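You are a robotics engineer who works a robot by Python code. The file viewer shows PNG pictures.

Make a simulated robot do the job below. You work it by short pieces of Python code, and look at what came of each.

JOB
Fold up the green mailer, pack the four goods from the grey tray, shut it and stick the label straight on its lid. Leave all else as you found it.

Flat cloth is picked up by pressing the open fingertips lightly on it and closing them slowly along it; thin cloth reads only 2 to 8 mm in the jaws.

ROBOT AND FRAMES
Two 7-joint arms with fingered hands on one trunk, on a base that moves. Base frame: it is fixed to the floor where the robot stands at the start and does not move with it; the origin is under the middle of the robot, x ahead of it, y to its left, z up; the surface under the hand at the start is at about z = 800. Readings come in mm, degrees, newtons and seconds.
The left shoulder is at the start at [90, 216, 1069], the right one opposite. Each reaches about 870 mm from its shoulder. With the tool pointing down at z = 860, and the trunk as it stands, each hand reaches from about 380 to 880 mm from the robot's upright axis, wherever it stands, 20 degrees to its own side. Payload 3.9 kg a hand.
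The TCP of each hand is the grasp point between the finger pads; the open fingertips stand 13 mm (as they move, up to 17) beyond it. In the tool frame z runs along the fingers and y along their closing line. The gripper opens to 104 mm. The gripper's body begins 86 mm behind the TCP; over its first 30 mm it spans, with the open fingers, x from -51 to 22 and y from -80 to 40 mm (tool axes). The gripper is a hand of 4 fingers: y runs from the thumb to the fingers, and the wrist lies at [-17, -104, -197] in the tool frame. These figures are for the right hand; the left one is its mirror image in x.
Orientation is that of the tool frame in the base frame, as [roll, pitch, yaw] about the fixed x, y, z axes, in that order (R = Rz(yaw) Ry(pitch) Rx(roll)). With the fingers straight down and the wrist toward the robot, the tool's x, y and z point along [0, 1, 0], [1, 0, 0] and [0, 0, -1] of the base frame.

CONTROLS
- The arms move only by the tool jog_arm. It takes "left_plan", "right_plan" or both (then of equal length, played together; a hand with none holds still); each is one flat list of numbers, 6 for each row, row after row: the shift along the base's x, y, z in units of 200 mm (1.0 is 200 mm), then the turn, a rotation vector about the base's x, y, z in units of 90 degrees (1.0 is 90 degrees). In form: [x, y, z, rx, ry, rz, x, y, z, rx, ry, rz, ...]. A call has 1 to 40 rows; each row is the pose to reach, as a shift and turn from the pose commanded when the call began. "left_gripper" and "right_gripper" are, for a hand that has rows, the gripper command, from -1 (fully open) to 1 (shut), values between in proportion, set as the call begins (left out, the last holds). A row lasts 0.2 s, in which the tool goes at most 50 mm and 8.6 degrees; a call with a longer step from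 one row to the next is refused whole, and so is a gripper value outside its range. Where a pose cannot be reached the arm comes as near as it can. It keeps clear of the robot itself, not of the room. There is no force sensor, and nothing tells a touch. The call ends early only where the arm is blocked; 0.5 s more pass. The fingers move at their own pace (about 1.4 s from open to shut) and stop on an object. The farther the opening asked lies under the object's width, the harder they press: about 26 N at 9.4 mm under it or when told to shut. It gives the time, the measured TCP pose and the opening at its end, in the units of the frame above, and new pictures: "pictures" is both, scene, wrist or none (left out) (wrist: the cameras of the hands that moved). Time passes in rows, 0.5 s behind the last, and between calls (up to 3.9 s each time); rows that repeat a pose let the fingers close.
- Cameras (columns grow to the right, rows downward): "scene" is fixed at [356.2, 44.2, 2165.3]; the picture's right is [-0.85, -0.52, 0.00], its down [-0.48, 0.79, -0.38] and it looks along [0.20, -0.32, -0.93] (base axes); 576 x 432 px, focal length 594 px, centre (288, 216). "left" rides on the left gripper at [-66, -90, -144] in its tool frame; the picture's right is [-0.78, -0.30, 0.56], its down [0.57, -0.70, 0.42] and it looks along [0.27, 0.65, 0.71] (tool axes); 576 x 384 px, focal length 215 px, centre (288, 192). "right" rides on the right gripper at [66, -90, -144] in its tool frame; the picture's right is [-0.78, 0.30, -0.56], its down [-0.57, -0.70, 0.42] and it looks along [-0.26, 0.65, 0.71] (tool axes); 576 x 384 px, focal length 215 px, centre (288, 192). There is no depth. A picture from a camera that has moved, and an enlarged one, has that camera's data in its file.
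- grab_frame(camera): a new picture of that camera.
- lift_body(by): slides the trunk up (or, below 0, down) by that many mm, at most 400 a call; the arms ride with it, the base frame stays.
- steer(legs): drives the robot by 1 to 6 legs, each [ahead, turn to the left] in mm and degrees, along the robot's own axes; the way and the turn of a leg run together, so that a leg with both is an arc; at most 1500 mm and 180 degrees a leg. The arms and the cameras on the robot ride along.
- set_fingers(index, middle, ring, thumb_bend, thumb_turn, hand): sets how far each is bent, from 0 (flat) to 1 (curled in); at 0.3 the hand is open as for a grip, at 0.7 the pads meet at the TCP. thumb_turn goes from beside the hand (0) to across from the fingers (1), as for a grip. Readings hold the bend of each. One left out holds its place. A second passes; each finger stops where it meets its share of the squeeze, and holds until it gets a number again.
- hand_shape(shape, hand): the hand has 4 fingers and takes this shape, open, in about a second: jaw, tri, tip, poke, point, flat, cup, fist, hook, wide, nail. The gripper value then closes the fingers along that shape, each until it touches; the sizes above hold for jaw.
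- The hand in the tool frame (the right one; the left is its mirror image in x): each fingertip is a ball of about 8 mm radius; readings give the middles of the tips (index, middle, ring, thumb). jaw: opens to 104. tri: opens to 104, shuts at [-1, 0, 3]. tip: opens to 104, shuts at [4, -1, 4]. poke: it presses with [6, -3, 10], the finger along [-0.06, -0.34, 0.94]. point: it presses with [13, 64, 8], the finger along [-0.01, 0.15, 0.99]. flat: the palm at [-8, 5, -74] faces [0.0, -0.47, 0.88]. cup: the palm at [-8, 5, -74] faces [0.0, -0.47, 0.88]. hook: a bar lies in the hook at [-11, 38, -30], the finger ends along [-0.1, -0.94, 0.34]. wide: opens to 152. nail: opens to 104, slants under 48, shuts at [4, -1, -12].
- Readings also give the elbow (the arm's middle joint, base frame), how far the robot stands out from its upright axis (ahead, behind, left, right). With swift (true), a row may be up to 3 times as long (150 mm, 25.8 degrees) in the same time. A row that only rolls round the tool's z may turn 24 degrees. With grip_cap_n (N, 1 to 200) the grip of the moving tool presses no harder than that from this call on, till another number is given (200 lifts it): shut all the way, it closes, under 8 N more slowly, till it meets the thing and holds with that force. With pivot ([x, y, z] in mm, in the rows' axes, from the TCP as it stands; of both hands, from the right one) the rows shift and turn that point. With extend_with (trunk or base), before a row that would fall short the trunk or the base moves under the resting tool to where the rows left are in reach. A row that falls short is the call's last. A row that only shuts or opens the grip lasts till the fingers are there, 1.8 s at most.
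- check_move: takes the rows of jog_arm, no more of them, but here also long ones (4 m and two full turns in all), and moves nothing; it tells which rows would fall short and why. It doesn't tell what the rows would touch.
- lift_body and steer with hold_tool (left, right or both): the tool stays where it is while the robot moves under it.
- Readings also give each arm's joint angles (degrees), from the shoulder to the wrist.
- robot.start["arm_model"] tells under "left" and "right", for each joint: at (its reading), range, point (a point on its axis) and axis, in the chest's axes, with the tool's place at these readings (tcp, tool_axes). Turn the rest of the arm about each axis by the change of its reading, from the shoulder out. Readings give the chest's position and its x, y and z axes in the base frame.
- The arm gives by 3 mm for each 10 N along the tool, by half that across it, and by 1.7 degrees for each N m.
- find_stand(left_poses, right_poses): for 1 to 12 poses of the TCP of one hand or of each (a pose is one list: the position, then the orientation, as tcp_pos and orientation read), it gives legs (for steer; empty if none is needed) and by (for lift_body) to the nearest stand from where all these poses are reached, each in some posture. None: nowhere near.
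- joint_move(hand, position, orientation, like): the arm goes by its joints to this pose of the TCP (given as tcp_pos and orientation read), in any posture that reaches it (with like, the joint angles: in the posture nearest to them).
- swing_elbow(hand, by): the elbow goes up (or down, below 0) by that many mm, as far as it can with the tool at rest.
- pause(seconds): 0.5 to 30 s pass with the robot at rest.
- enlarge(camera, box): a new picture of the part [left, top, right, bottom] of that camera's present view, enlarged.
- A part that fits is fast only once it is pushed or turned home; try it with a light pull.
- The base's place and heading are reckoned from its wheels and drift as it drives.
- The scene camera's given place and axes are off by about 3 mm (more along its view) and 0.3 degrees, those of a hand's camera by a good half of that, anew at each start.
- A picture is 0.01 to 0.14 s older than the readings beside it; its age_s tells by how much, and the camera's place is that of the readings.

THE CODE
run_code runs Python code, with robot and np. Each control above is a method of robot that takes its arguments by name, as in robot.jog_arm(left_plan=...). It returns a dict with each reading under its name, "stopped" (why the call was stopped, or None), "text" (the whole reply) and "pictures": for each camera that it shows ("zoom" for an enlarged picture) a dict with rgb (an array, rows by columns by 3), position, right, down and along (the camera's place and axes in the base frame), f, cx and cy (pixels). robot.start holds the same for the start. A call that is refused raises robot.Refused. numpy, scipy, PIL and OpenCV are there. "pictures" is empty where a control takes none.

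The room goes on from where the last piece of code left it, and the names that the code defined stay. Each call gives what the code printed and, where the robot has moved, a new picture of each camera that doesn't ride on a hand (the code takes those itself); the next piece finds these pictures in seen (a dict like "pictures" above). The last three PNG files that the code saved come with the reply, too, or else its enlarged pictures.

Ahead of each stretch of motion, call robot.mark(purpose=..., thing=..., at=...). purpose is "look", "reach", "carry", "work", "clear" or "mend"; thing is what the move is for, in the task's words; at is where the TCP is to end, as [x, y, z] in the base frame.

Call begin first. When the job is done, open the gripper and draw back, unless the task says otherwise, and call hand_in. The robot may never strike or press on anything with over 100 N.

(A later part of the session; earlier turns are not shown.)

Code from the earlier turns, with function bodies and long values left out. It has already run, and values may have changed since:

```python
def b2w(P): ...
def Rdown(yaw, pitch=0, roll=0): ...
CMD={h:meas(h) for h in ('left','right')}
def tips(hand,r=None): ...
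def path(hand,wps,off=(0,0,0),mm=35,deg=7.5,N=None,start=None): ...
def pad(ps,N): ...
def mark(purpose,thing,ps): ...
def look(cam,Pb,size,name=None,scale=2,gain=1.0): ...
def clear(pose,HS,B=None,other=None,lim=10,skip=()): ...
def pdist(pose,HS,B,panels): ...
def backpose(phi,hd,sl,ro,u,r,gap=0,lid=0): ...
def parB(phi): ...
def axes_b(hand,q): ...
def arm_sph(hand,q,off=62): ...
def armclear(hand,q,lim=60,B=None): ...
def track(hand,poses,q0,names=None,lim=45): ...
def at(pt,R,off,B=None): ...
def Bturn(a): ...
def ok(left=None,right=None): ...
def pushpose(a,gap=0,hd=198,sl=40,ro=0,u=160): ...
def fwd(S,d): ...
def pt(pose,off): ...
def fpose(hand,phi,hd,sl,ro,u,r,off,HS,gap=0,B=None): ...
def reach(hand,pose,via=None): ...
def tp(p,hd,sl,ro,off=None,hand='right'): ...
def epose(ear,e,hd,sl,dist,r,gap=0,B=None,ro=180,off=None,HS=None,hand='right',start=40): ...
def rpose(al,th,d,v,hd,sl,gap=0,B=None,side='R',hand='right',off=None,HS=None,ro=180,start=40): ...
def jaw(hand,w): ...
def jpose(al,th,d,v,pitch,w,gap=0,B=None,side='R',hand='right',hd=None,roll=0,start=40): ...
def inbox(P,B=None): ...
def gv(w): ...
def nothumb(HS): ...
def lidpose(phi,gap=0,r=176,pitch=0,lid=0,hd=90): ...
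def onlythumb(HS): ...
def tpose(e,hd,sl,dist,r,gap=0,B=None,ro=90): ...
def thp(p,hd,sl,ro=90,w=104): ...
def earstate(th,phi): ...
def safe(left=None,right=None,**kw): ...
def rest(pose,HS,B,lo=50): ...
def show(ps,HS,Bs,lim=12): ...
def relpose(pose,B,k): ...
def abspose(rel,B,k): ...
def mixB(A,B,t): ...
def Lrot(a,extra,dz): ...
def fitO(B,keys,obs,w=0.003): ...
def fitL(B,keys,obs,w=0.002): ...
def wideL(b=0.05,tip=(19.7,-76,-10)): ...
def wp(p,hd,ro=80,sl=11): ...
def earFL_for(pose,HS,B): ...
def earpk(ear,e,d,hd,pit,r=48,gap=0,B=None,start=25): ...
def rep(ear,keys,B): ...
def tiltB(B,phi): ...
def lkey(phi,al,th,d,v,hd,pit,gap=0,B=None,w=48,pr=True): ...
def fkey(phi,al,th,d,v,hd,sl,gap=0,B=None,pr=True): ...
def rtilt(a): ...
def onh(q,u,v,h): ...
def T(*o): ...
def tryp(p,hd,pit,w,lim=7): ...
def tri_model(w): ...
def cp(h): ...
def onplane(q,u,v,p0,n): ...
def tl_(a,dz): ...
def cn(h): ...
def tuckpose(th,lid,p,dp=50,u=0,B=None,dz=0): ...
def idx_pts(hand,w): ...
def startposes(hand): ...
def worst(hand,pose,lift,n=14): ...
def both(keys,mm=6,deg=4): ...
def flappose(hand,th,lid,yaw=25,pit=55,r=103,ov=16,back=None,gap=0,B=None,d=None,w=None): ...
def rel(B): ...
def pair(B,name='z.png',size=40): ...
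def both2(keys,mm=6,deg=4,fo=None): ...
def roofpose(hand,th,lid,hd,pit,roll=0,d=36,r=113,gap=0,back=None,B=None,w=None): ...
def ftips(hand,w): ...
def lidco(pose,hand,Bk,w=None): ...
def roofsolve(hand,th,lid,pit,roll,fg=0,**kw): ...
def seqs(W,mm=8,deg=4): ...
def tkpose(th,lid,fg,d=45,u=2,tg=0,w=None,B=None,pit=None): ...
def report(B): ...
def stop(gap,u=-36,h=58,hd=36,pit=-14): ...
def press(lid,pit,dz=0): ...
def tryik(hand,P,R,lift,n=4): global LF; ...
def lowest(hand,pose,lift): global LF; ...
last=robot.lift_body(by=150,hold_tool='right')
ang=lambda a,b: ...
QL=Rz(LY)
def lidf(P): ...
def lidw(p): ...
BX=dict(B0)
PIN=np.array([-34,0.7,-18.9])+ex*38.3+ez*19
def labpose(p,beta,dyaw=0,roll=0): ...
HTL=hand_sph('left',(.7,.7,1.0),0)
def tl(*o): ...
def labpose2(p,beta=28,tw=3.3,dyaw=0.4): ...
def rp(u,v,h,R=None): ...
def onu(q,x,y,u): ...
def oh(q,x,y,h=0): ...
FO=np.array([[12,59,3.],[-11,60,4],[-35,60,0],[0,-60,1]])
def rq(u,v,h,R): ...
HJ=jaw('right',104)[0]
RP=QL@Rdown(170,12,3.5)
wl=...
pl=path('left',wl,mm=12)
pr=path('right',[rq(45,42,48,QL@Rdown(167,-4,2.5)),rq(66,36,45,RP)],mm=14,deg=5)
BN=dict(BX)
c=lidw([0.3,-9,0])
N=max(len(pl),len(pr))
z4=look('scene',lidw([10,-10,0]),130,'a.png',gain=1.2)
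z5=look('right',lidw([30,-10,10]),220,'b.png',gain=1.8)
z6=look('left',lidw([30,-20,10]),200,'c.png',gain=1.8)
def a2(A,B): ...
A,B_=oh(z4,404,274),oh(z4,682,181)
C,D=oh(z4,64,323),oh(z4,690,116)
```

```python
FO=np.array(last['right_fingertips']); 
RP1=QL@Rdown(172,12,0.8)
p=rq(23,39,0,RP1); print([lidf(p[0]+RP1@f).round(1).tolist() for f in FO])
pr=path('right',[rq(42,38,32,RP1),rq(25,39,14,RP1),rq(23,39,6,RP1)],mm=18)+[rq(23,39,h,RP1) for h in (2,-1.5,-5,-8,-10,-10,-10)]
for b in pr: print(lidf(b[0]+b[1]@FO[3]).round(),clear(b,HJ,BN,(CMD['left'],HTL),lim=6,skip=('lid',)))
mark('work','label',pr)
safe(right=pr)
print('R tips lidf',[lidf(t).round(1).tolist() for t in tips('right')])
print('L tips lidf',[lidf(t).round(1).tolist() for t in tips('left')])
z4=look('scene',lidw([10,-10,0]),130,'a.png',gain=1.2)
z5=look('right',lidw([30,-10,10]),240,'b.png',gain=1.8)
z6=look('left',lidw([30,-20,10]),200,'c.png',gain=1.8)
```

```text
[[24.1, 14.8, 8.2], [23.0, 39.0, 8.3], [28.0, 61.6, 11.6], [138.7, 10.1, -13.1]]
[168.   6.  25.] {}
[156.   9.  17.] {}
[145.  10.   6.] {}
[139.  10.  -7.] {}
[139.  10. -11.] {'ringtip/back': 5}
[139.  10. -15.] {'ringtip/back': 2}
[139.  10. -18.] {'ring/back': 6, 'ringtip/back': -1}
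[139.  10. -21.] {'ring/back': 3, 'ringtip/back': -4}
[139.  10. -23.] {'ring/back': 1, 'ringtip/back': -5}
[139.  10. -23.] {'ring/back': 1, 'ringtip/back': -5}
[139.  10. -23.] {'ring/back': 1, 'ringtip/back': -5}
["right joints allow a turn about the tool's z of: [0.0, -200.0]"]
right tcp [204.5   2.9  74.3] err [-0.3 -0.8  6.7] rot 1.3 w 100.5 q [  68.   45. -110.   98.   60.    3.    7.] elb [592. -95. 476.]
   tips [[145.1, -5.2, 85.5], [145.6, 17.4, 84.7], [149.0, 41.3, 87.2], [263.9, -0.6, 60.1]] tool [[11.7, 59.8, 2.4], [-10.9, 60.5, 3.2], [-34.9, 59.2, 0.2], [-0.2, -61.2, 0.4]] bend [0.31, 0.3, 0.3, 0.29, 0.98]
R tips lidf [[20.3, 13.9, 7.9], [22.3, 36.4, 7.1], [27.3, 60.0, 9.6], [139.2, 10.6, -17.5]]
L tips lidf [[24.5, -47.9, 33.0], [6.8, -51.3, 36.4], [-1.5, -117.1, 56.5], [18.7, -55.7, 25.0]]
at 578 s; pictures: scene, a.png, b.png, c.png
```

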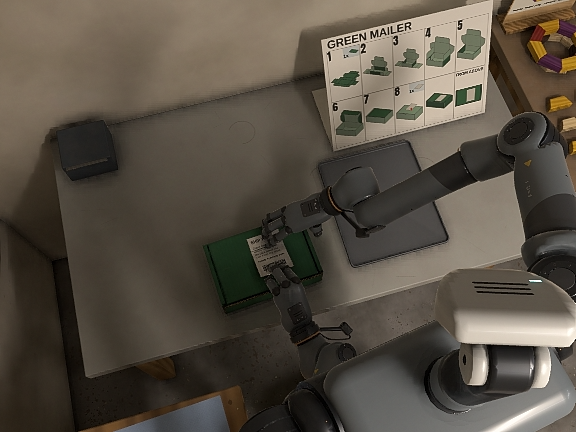

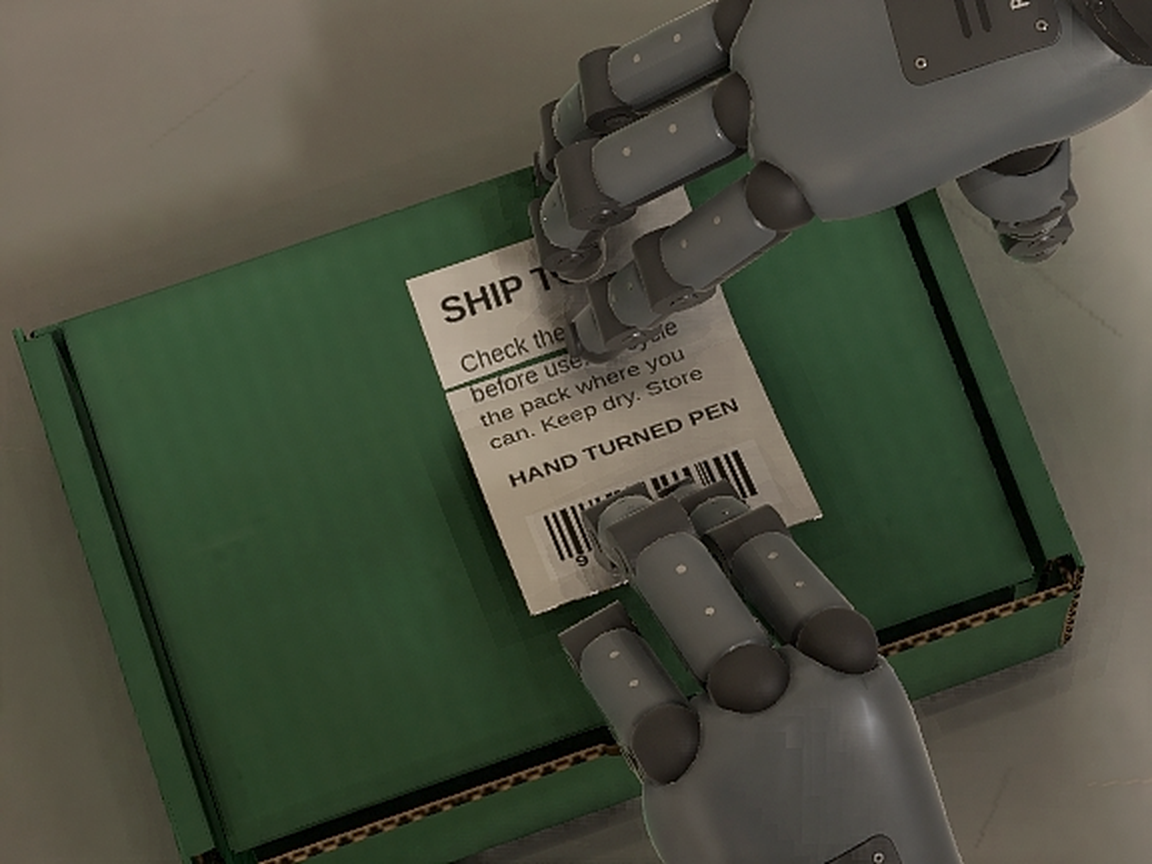

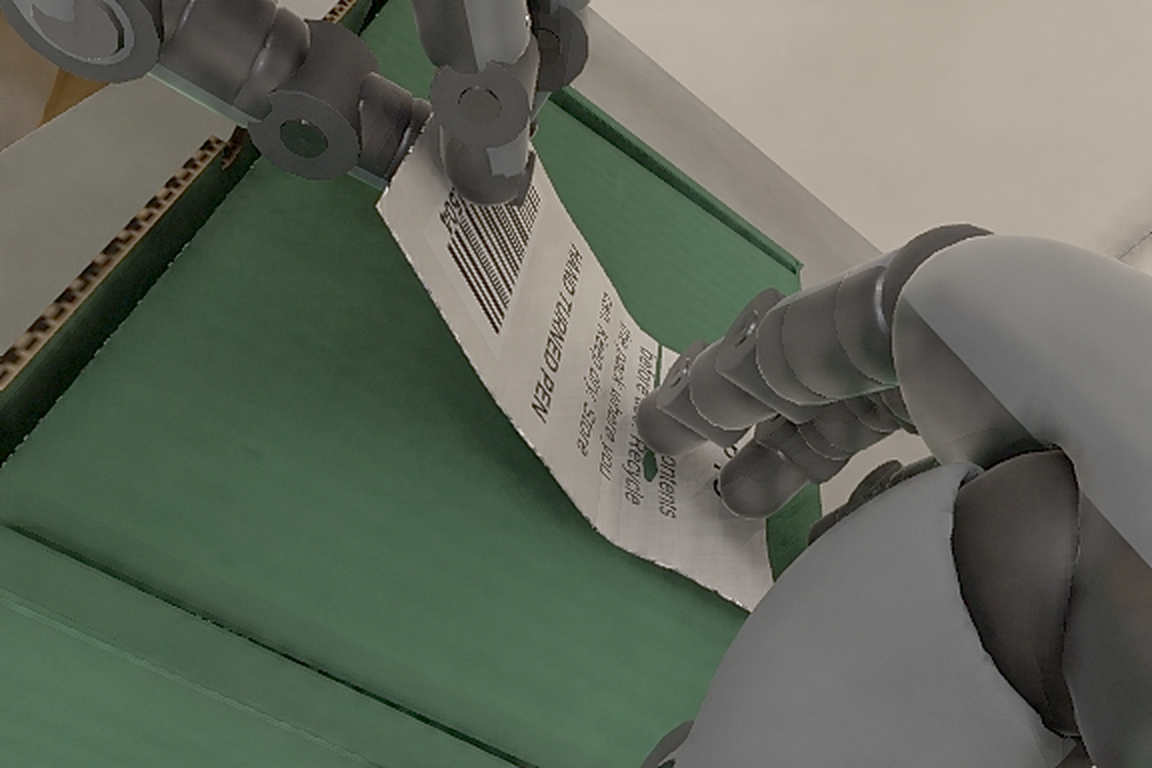

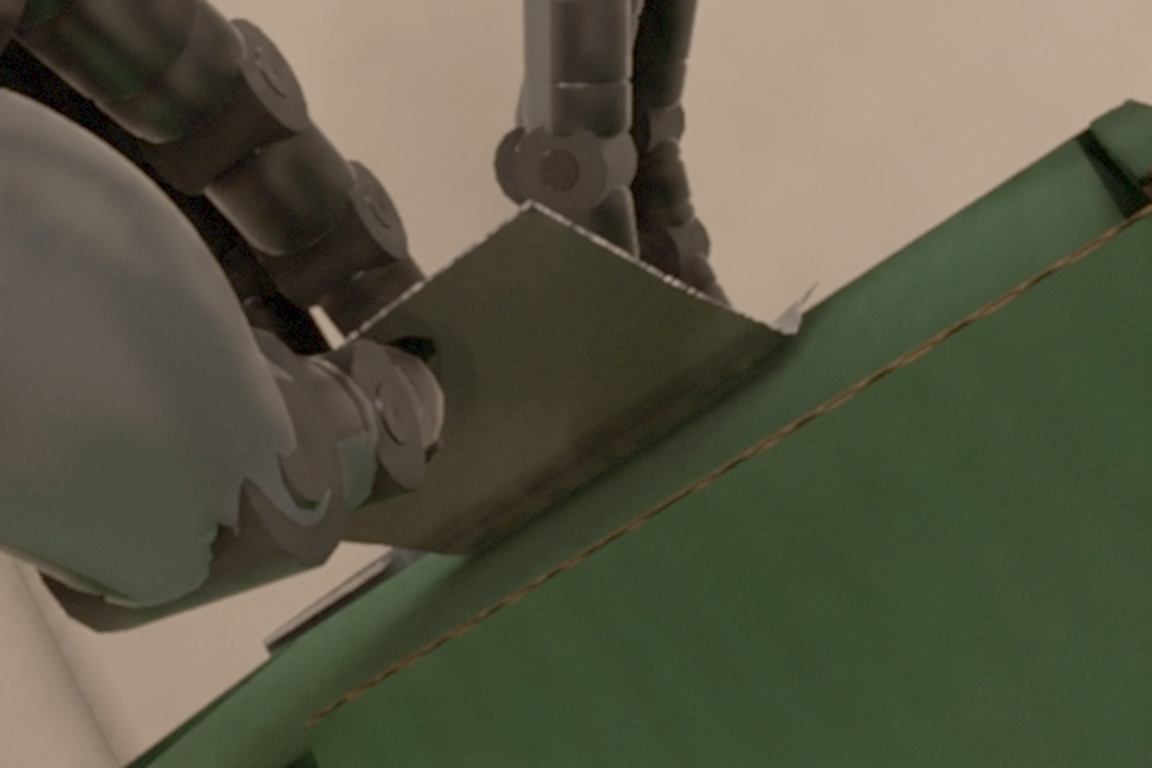

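```python
robot.mark(purpose='clear',thing='label',at=[float(x) for x in b2w(CMD['left'][0])])
safe(left=[CMD['left']],lg=gv(20))
print(last['clock'])
print('R tips lidf',[lidf(t).round(1).tolist() for t in tips('right')])
print('L tips lidf',[lidf(t).round(1).tolist() for t in tips('left')])
z4=look('scene',lidw([10,-10,0]),130,'a.png',gain=1.2)
z5=look('right',lidw([30,-30,10]),170,'b.png',gain=1.8)
z6=look('left',lidw([30,-20,10]),200,'c.png',gain=1.8)
```

```text
["left joints allow a turn about the tool's z of: [280.0, -70.0]"]
left tcp [145.9 -70.9 109. ] err [0.8 0.  1.2] rot 0.4 w 22.6 q [-24.  16. -48. 102.  57.  56. -64.] elb [  15. -545.  274.]
   tips [[151.6, -58.3, 124.0], [133.3, -63.1, 122.8], [129.0, -128.2, 126.7], [146.7, -77.7, 87.9]] tool [[-7.9, 18.5, 3.4], [11.0, 16.6, 3.7], [30.0, -7.2, -54.1], [-0.1, -22.0, 2.9]] bend [0.62, 0.63, 0.95, 0.6, 1.0]
580.4
R tips lidf [[20.6, 14.3, 9.9], [22.8, 37.6, 7.6], [26.5, 60.6, 10.8], [138.4, 11.2, -16.6]]
L tips lidf [[23.3, -39.5, 46.4], [4.7, -43.1, 45.2], [-3.9, -107.8, 49.1], [17.2, -58.5, 10.3]]
at 580 s; pictures: scene, a.png, b.png, c.png
```

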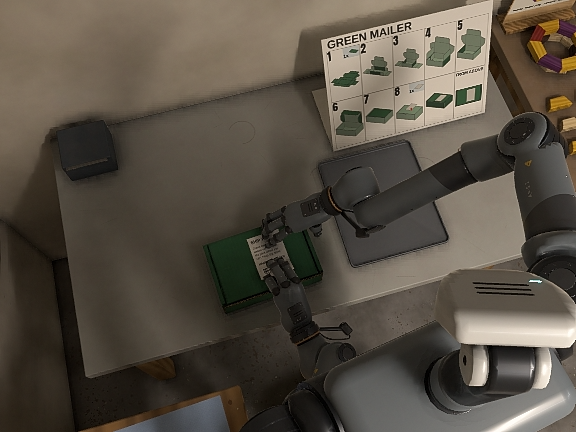

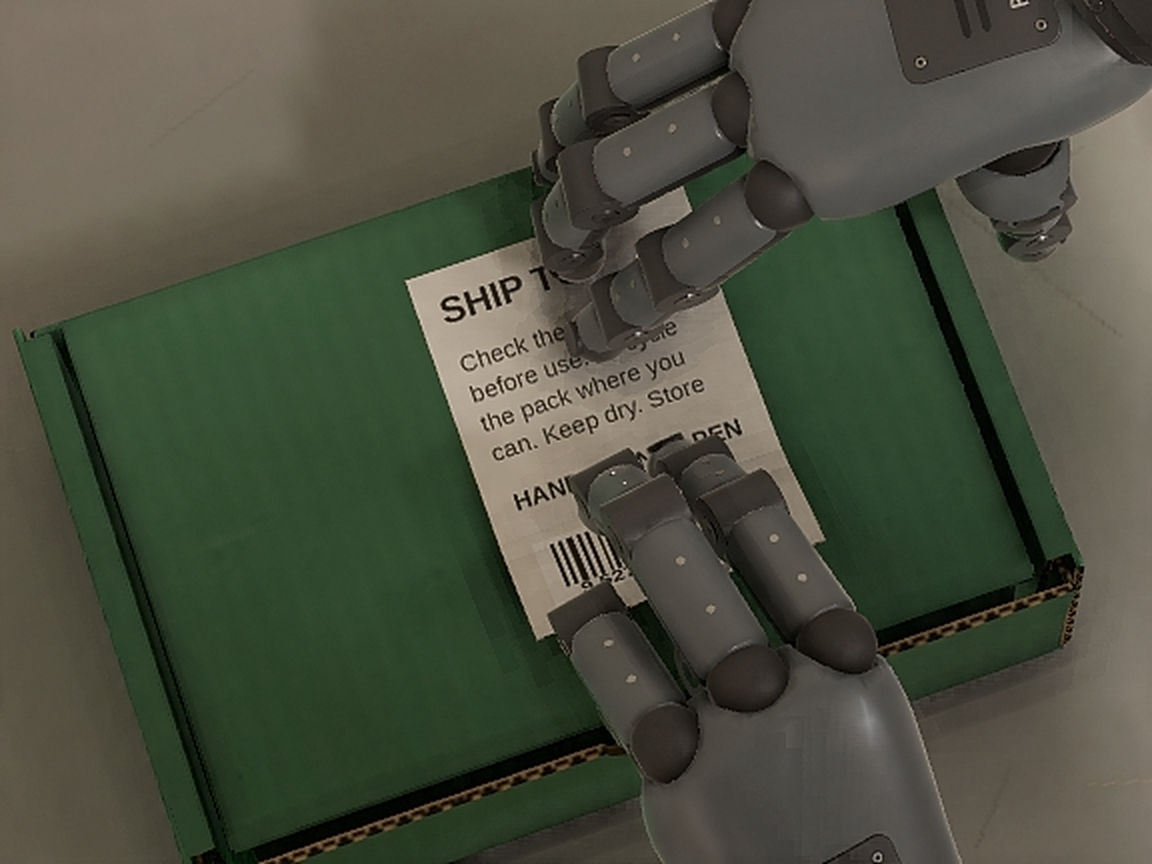

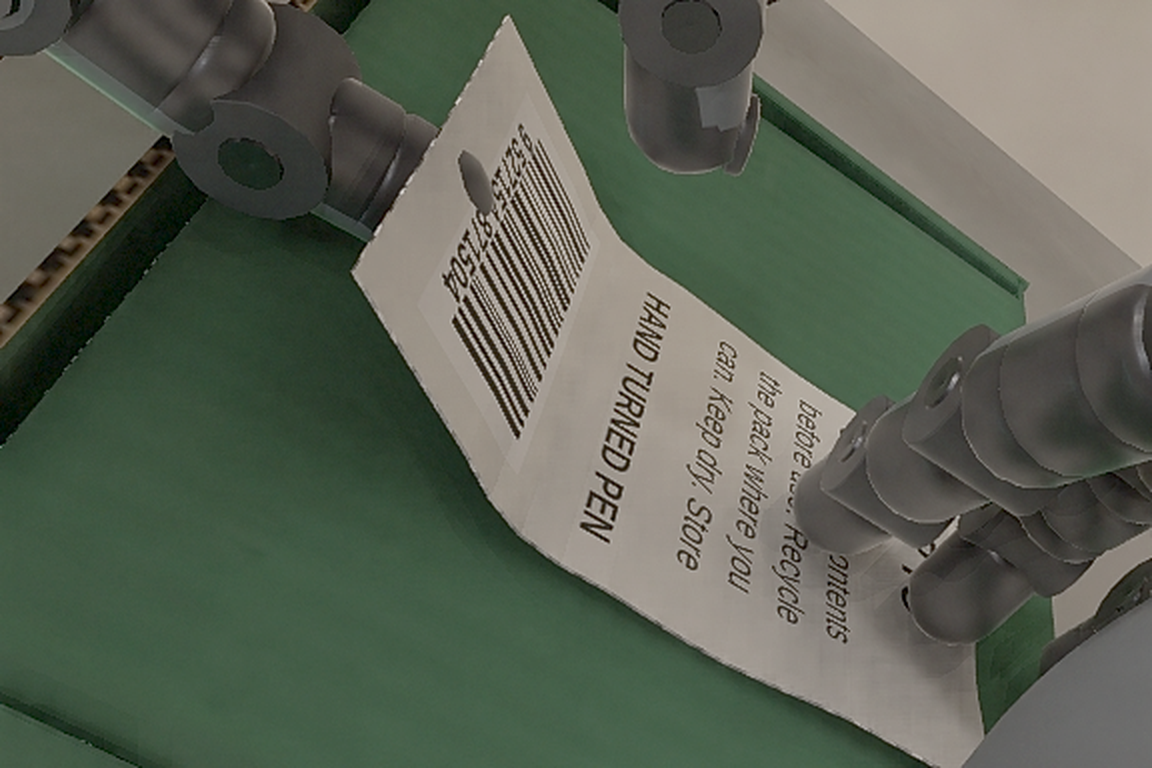

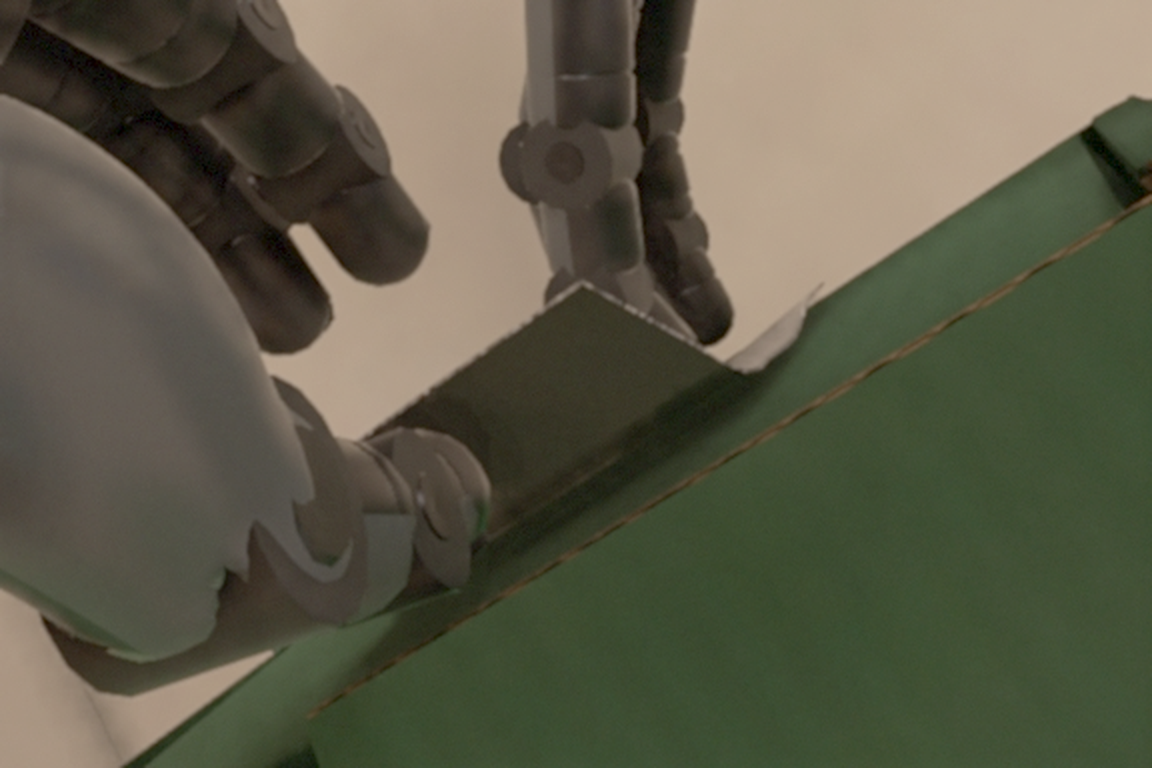

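```python
print('before: far L',oh(z4,405,281),'hinge L',oh(z4,64,323))
RP2=QL@Rdown(174,12,0.0)
pr=[rq(23,39,-4,RP1),rq(23,39,2,RP1),rq(23,34,9,RP1),rq(23,24,11,RP2),rq(23,15,8,RP2)]
P,R=CMD['left']
pl=[(P+QL@np.array([0,d,0]),R) for d in (0,0,0,-2,-4)]
for a,b in zip(pl,pr): print(clear(b,HJ,None,(a,HTL),lim=6,skip=('lid',)))
mark('work','label',pr)
safe(left=pl,right=pr)
print('R tips lidf',[lidf(t).round(1).tolist() for t in tips('right')])
print('L tips lidf',[lidf(t).round(1).tolist() for t in tips('left')])
z4=look('scene',lidw([10,-10,0]),130,'a.png',gain=1.2)
z5=look('right',lidw([30,-20,5]),240,'b.png',gain=1.8)
z6=look('left',lidw([30,-20,10]),200,'c.png',gain=1.8)
```

```text
before: far L [-19.4  46.4   0. ] hinge L [-106.3   65.1    0. ]
{}
{}
{}
{}
{'index/hand': 4}
["left joints allow a turn about the tool's z of: [280.0, -70.0]", "right joints allow a turn about the tool's z of: [130.0, -180.0]"]
left tcp [145.5 -75.2 110.2] err [ 0.2 -0.3  2.4] rot 0.4 w 20.0 q [-25.  17. -49. 103.  57.  57. -64.] elb [  13. -549.  276.]
   tips [[151.3, -62.6, 125.2], [132.9, -67.4, 124.0], [128.6, -132.5, 128.0], [146.3, -82.0, 89.1]] tool [[-7.9, 18.5, 3.4], [11.0, 16.6, 3.7], [30.0, -7.2, -54.1], [-0.1, -22.0, 2.9]] bend [0.62, 0.63, 0.95, 0.62, 1.0]
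right tcp [207.4 -20.5  86.7] err [ 0.5 -2.4  1.3] rot 0.9 w 101.2 q [  64.   48. -106.  105.   56.   -4.    7.] elb [ 613. -100.  473.]
   tips [[148.9, -30.3, 96.9], [149.2, -7.7, 93.6], [150.5, 16.4, 97.9], [267.3, -22.3, 74.5]] tool [[11.8, 59.0, 1.2], [-10.8, 58.8, 4.5], [-34.9, 59.2, 0.2], [-0.2, -61.2, 0.4]] bend [0.31, 0.3, 0.3, 0.29, 0.98]
R tips lidf [[22.5, -11.4, 19.3], [24.3, 11.1, 16.0], [27.1, 35.1, 20.3], [141.2, -11.3, -3.1]]
L tips lidf [[22.7, -43.8, 47.6], [4.1, -47.4, 46.4], [-4.5, -112.0, 50.4], [16.5, -62.8, 11.5]]
at 583 s; pictures: scene, a.png, b.png, c.png
```

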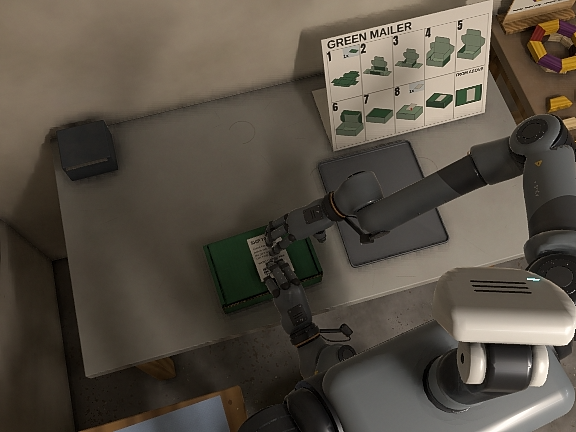

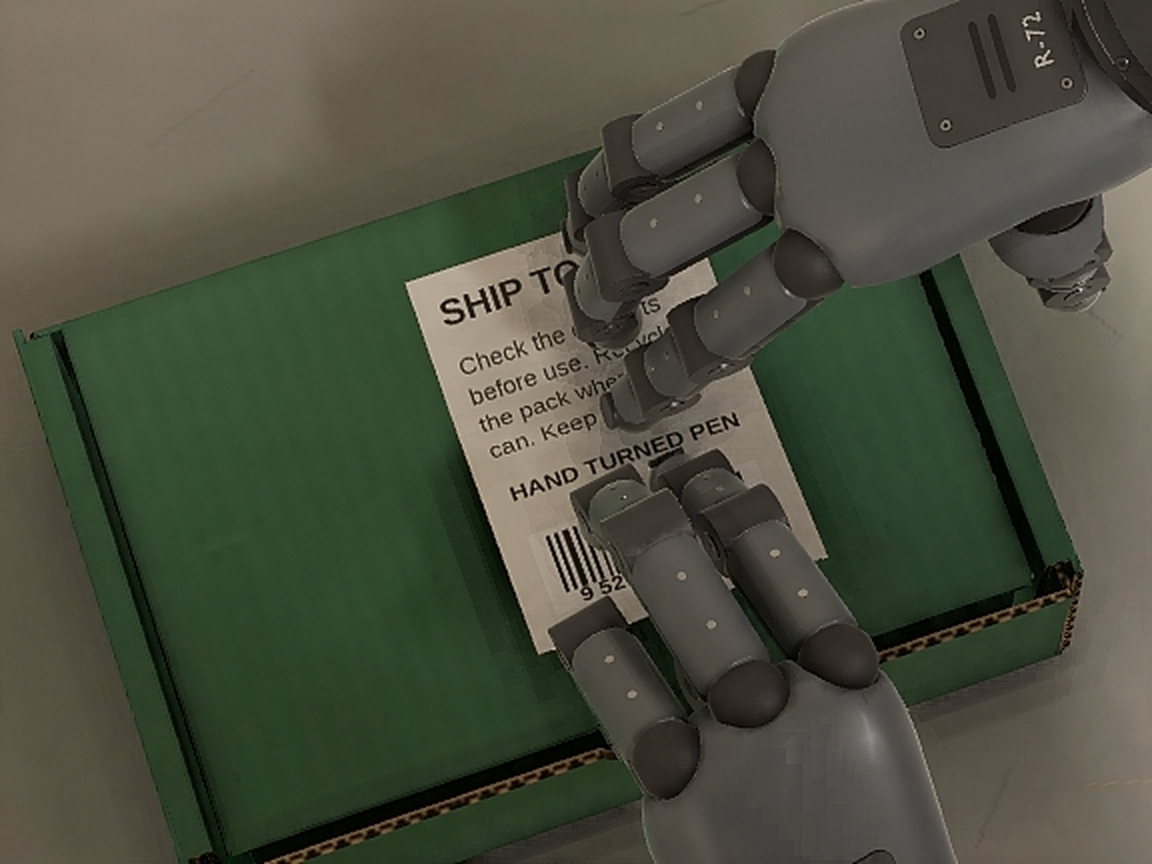

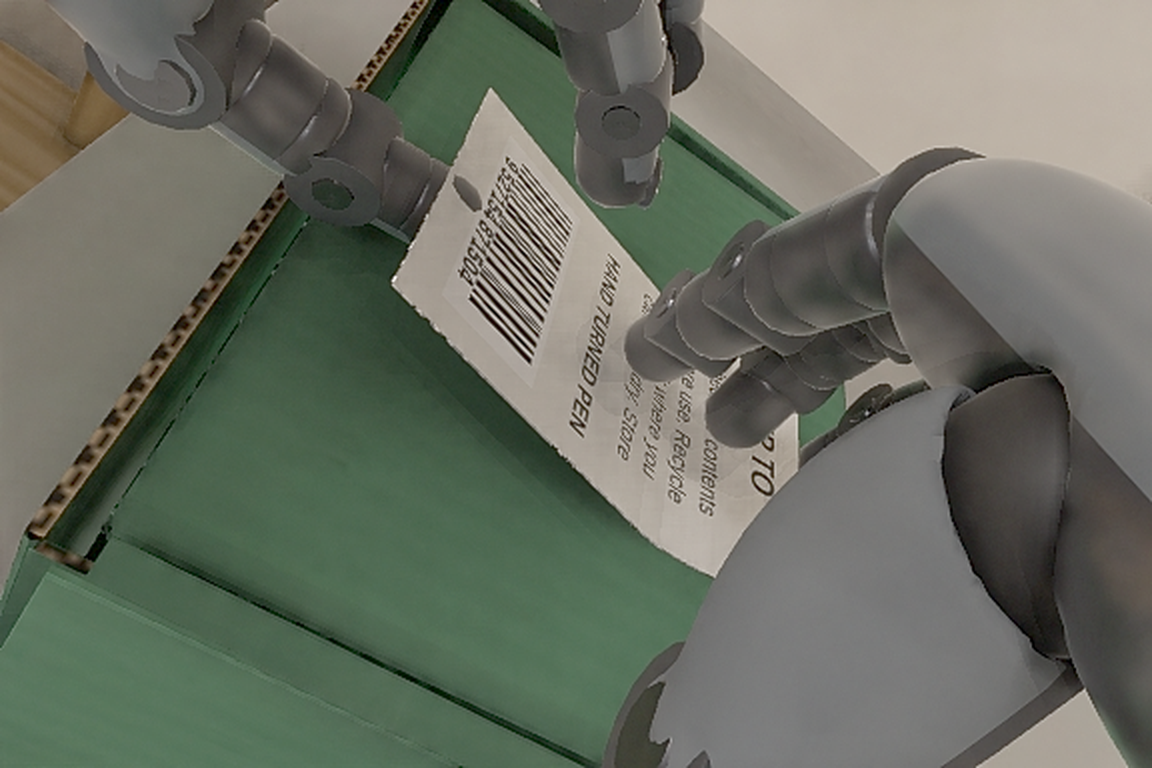

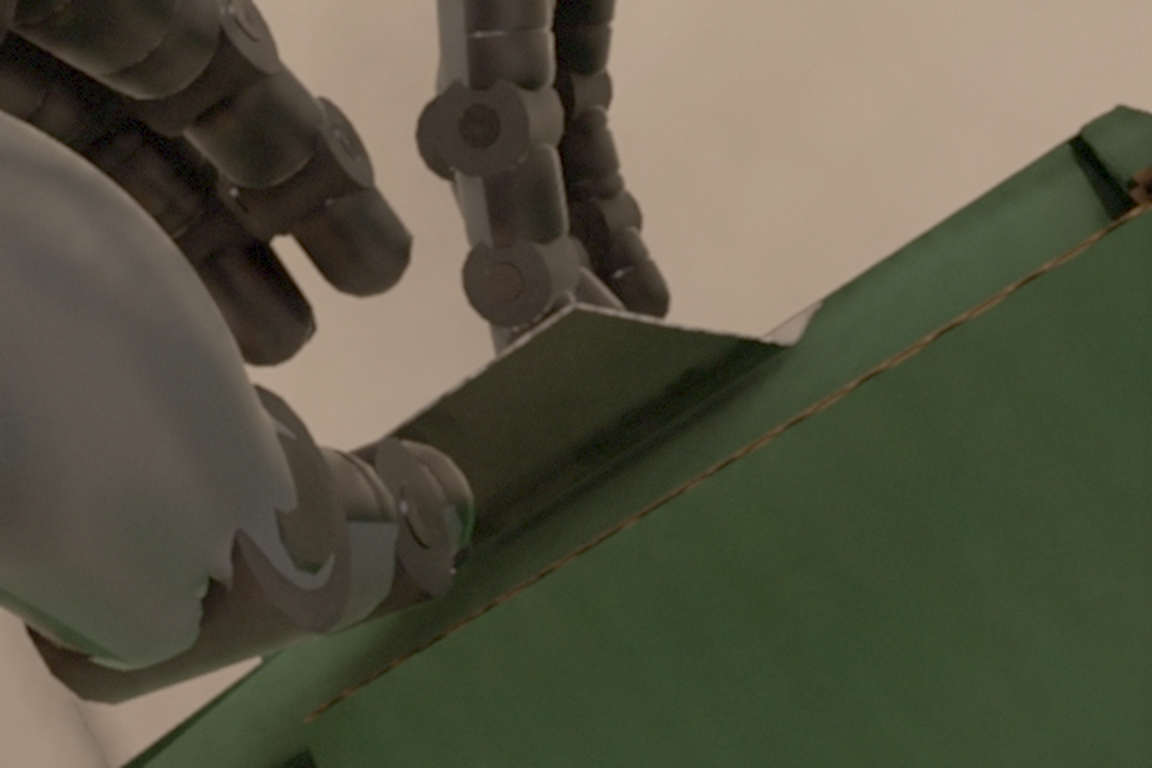

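```python
FO=np.array(last['right_fingertips'])
RP2=QL@Rdown(174,12,-5.0)
p=rq(23,17,0,RP2); print([lidf(p[0]+RP2@f).round(1).tolist() for f in FO])
RPm=QL@Rdown(174,12,-2.5)
pr=[rq(23,16,5,RPm)]+[rq(23,17,h,RP2) for h in (1.5,-2,-5,-8,-10,-10)]
P,R=CMD['left']
pl=[(P+QL@np.array([0,d,0]),R) for d in (1.5,3,3,3,3,3,3)]
for a,b in zip(pl,pr): print(clear(b,HJ,BN,(a,HTL),lim=6,skip=('lid',)))
mark('work','label',pr)
safe(left=pl,right=pr)
print('R tips lidf',[lidf(t).round(1).tolist() for t in tips('right')])
print('L tips lidf',[lidf(t).round(1).tolist() for t in tips('left')])
z5=look('right',lidw([30,-30,5]),200,'a.png',gain=1.8)
P,R=CMD['left']
pl=[(P+QL@np.array([0,-d,0.15*d]),R) for d in (2,4,6,8,10,12,14)]
mark('clear','label',pl)
safe(left=pl)
print('R tips lidf',[lidf(t).round(1).tolist() for t in tips('right')])
print('L tips lidf',[lidf(t).round(1).tolist() for t in tips('left')])
z4=look('scene',lidw([10,-10,0]),130,'b.png',gain=1.2)
z5=look('right',lidw([30,-30,5]),200,'c.png',gain=1.8)
```

```text
[[21.1, -5.7, 9.6], [23.0, 17.0, 8.3], [26.0, 40.5, 14.7], [139.7, -4.0, -13.5]]
{'index/hand': 3}
{'index/hand': 1}
{'index/hand': 2}
{'index/hand': 1}
{'index/hand': 1}
{'index/hand': 1}
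{'index/hand': 1}
["left joints allow a turn about the tool's z of: [280.0, -70.0]", "right joints allow a turn about the tool's z of: [110.0, -180.0]"]
left tcp [146.2 -73.2 109.2] err [ 1.1 -1.3  1.4] rot 0.2 w 21.3 q [-25.  17. -49. 103.  57.  56. -64.] elb [  15. -550.  275.]
   tips [[152.0, -60.6, 124.2], [133.6, -65.4, 123.1], [129.2, -130.4, 126.9], [147.0, -79.9, 88.1]] tool [[-7.9, 18.5, 3.4], [11.0, 16.6, 3.7], [30.0, -7.2, -54.1], [-0.1, -22.0, 2.9]] bend [0.62, 0.63, 0.95, 0.61, 1.0]
right tcp [206.2 -14.3  74.4] err [ 0.6 -0.1  7.2] rot 0.6 w 100.8 q [ 54.  48. -98. 103.  46.  -7.   5.] elb [ 625. -124.  435.]
   tips [[147.9, -25.3, 84.8], [148.5, -2.4, 85.3], [149.4, 21.1, 90.0], [264.5, -14.6, 60.1]] tool [[11.8, 59.0, 1.2], [-11.1, 58.8, 2.7], [-34.9, 59.2, 0.2], [-0.3, -60.0, 1.5]] bend [0.31, 0.3, 0.3, 0.29, 0.98]
R tips lidf [[21.9, -6.4, 7.2], [24.0, 16.4, 7.7], [26.4, 39.8, 12.4], [138.9, -3.4, -17.5]]
L tips lidf [[23.6, -41.9, 46.6], [4.9, -45.4, 45.5], [-3.8, -110.1, 49.3], [17.3, -60.8, 10.5]]
["left joints allow a turn about the tool's z of: [270.0, -70.0]"]
left tcp [147.  -84.7 111.6] err [1.  1.2 1.7] rot 0.2 w 21.3 q [-26.  17. -50. 104.  56.  57. -64.] elb [  12. -555.  280.]
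   tips [[152.8, -72.1, 126.6], [134.4, -76.9, 125.5], [130.0, -142.0, 129.1], [147.8, -91.4, 90.5]] tool [[-7.9, 18.5, 3.4], [11.0, 16.6, 3.7], [30.0, -7.2, -54.1], [-0.1, -22.0, 2.9]] bend [0.62, 0.63, 0.95, 0.61, 1.0]
R tips lidf [[22.5, -8.5, 5.2], [19.2, 14.1, 8.1], [22.6, 37.9, 13.5], [136.8, -5.6, -16.7]]
L tips lidf [[23.6, -53.4, 49.0], [5.0, -57.0, 47.9], [-3.8, -121.6, 51.5], [17.4, -72.3, 12.9]]
at 586 s; pictures: scene, a.png, b.png, c.png
```

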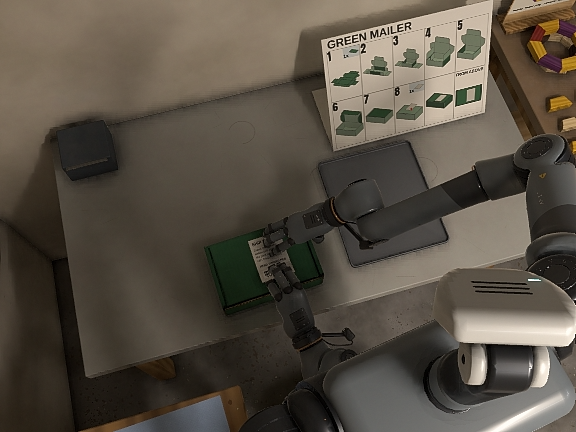

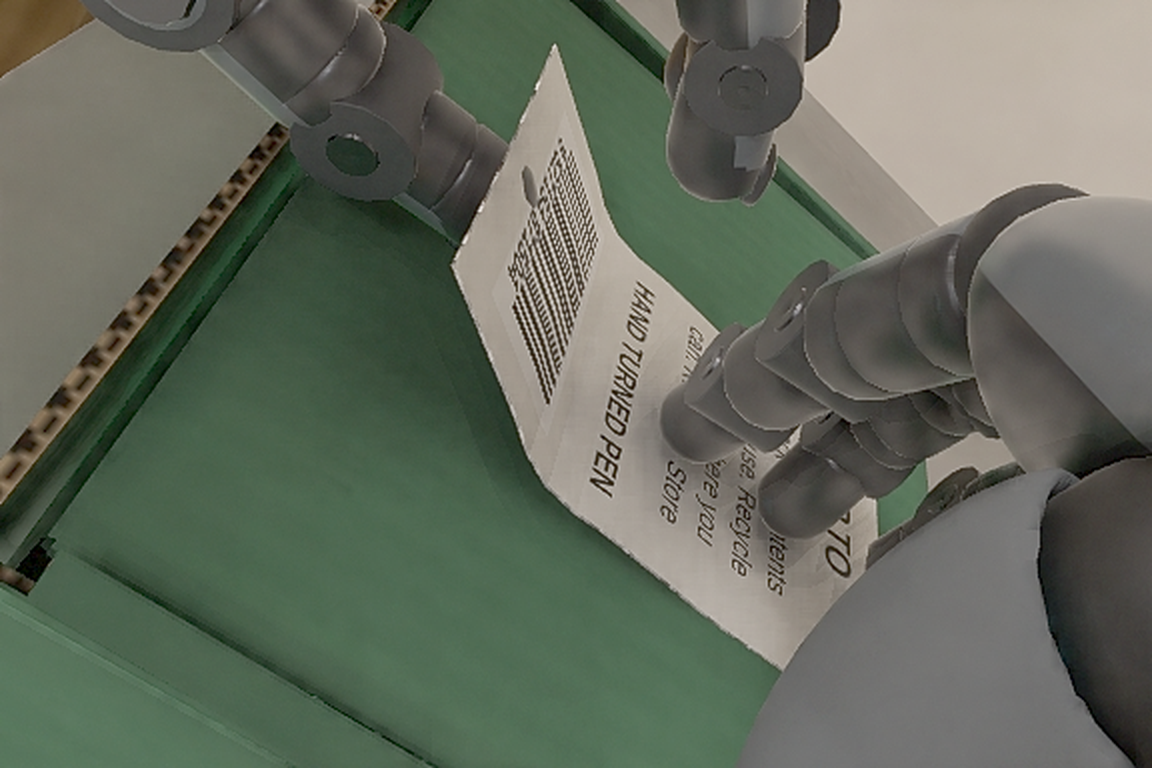

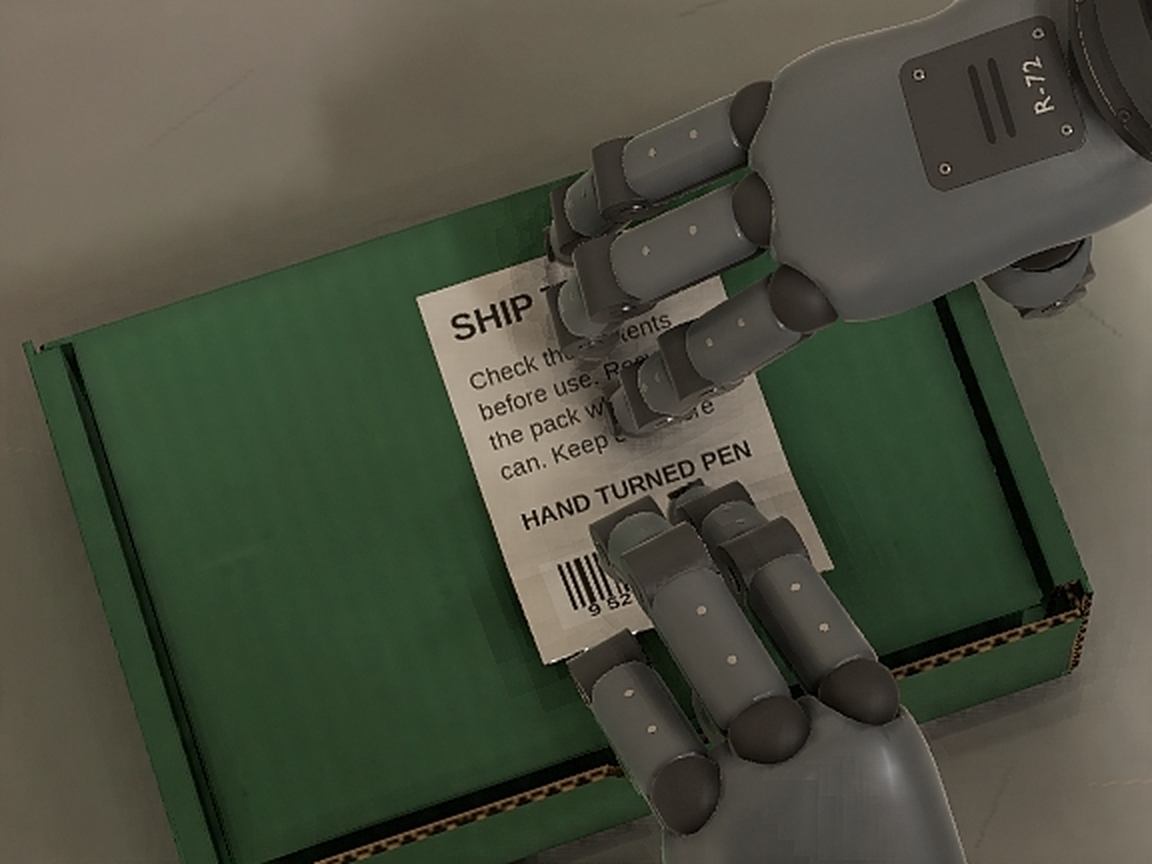

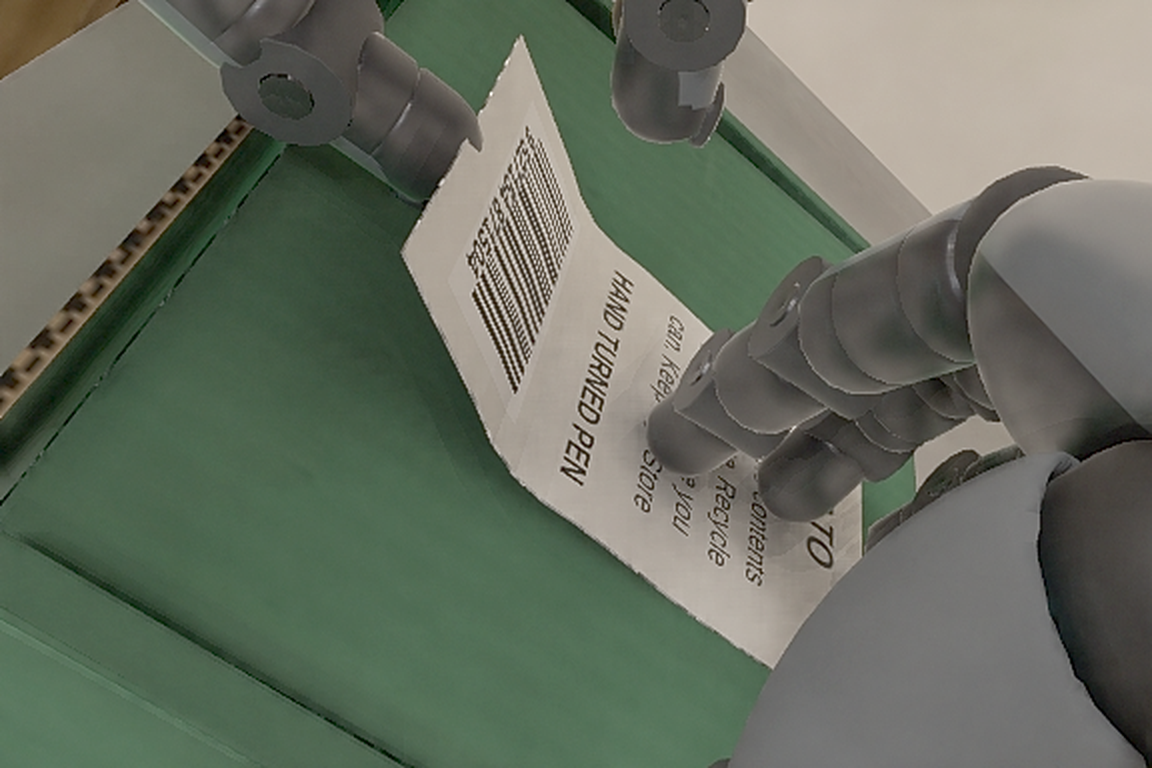

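```python
P,R=CMD['left']
pl=[(P+QL@np.array([0,-d,0]),R) for d in (2.5,5,7.5,10,12.5,15,18,22)]
mark('clear','label',pl)
safe(left=pl)
print('R tips lidf',[lidf(t).round(1).tolist() for t in tips('right')])
print('L tips lidf',[lidf(t).round(1).tolist() for t in tips('left')])
z4=look('scene',lidw([10,-20,0]),130,'a.png',gain=1.2)
z5=look('right',lidw([30,-45,5]),230,'b.png',gain=1.8)
z6=look('left',lidw([30,-30,0]),200,'c.png',gain=1.8)
```

```text
["left joints allow a turn about the tool's z of: [270.0, -80.0]"]
left tcp [ 148.7 -108.9  113. ] err [ 1.2 -1.   3.1] rot 0.3 w 18.9 q [-28.  20. -52. 105.  56.  60. -64.] elb [   8. -569.  285.]
   tips [[154.5, -96.3, 128.0], [136.1, -101.1, 126.9], [131.8, -166.2, 130.7], [149.3, -114.2, 94.3]] tool [[-7.9, 18.5, 3.4], [11.0, 16.6, 3.7], [30.0, -7.2, -54.1], [-0.1, -19.2, 3.2]] bend [0.62, 0.63, 0.95, 0.63, 1.0]
R tips lidf [[23.1, -8.5, 4.9], [19.0, 14.3, 8.7], [22.5, 37.9, 13.5], [136.6, -5.8, -16.3]]
L tips lidf [[23.7, -77.6, 50.4], [5.0, -81.2, 49.3], [-3.6, -145.9, 53.1], [17.3, -95.1, 16.7]]
at 589 s; pictures: scene, a.png, b.png, c.png
```

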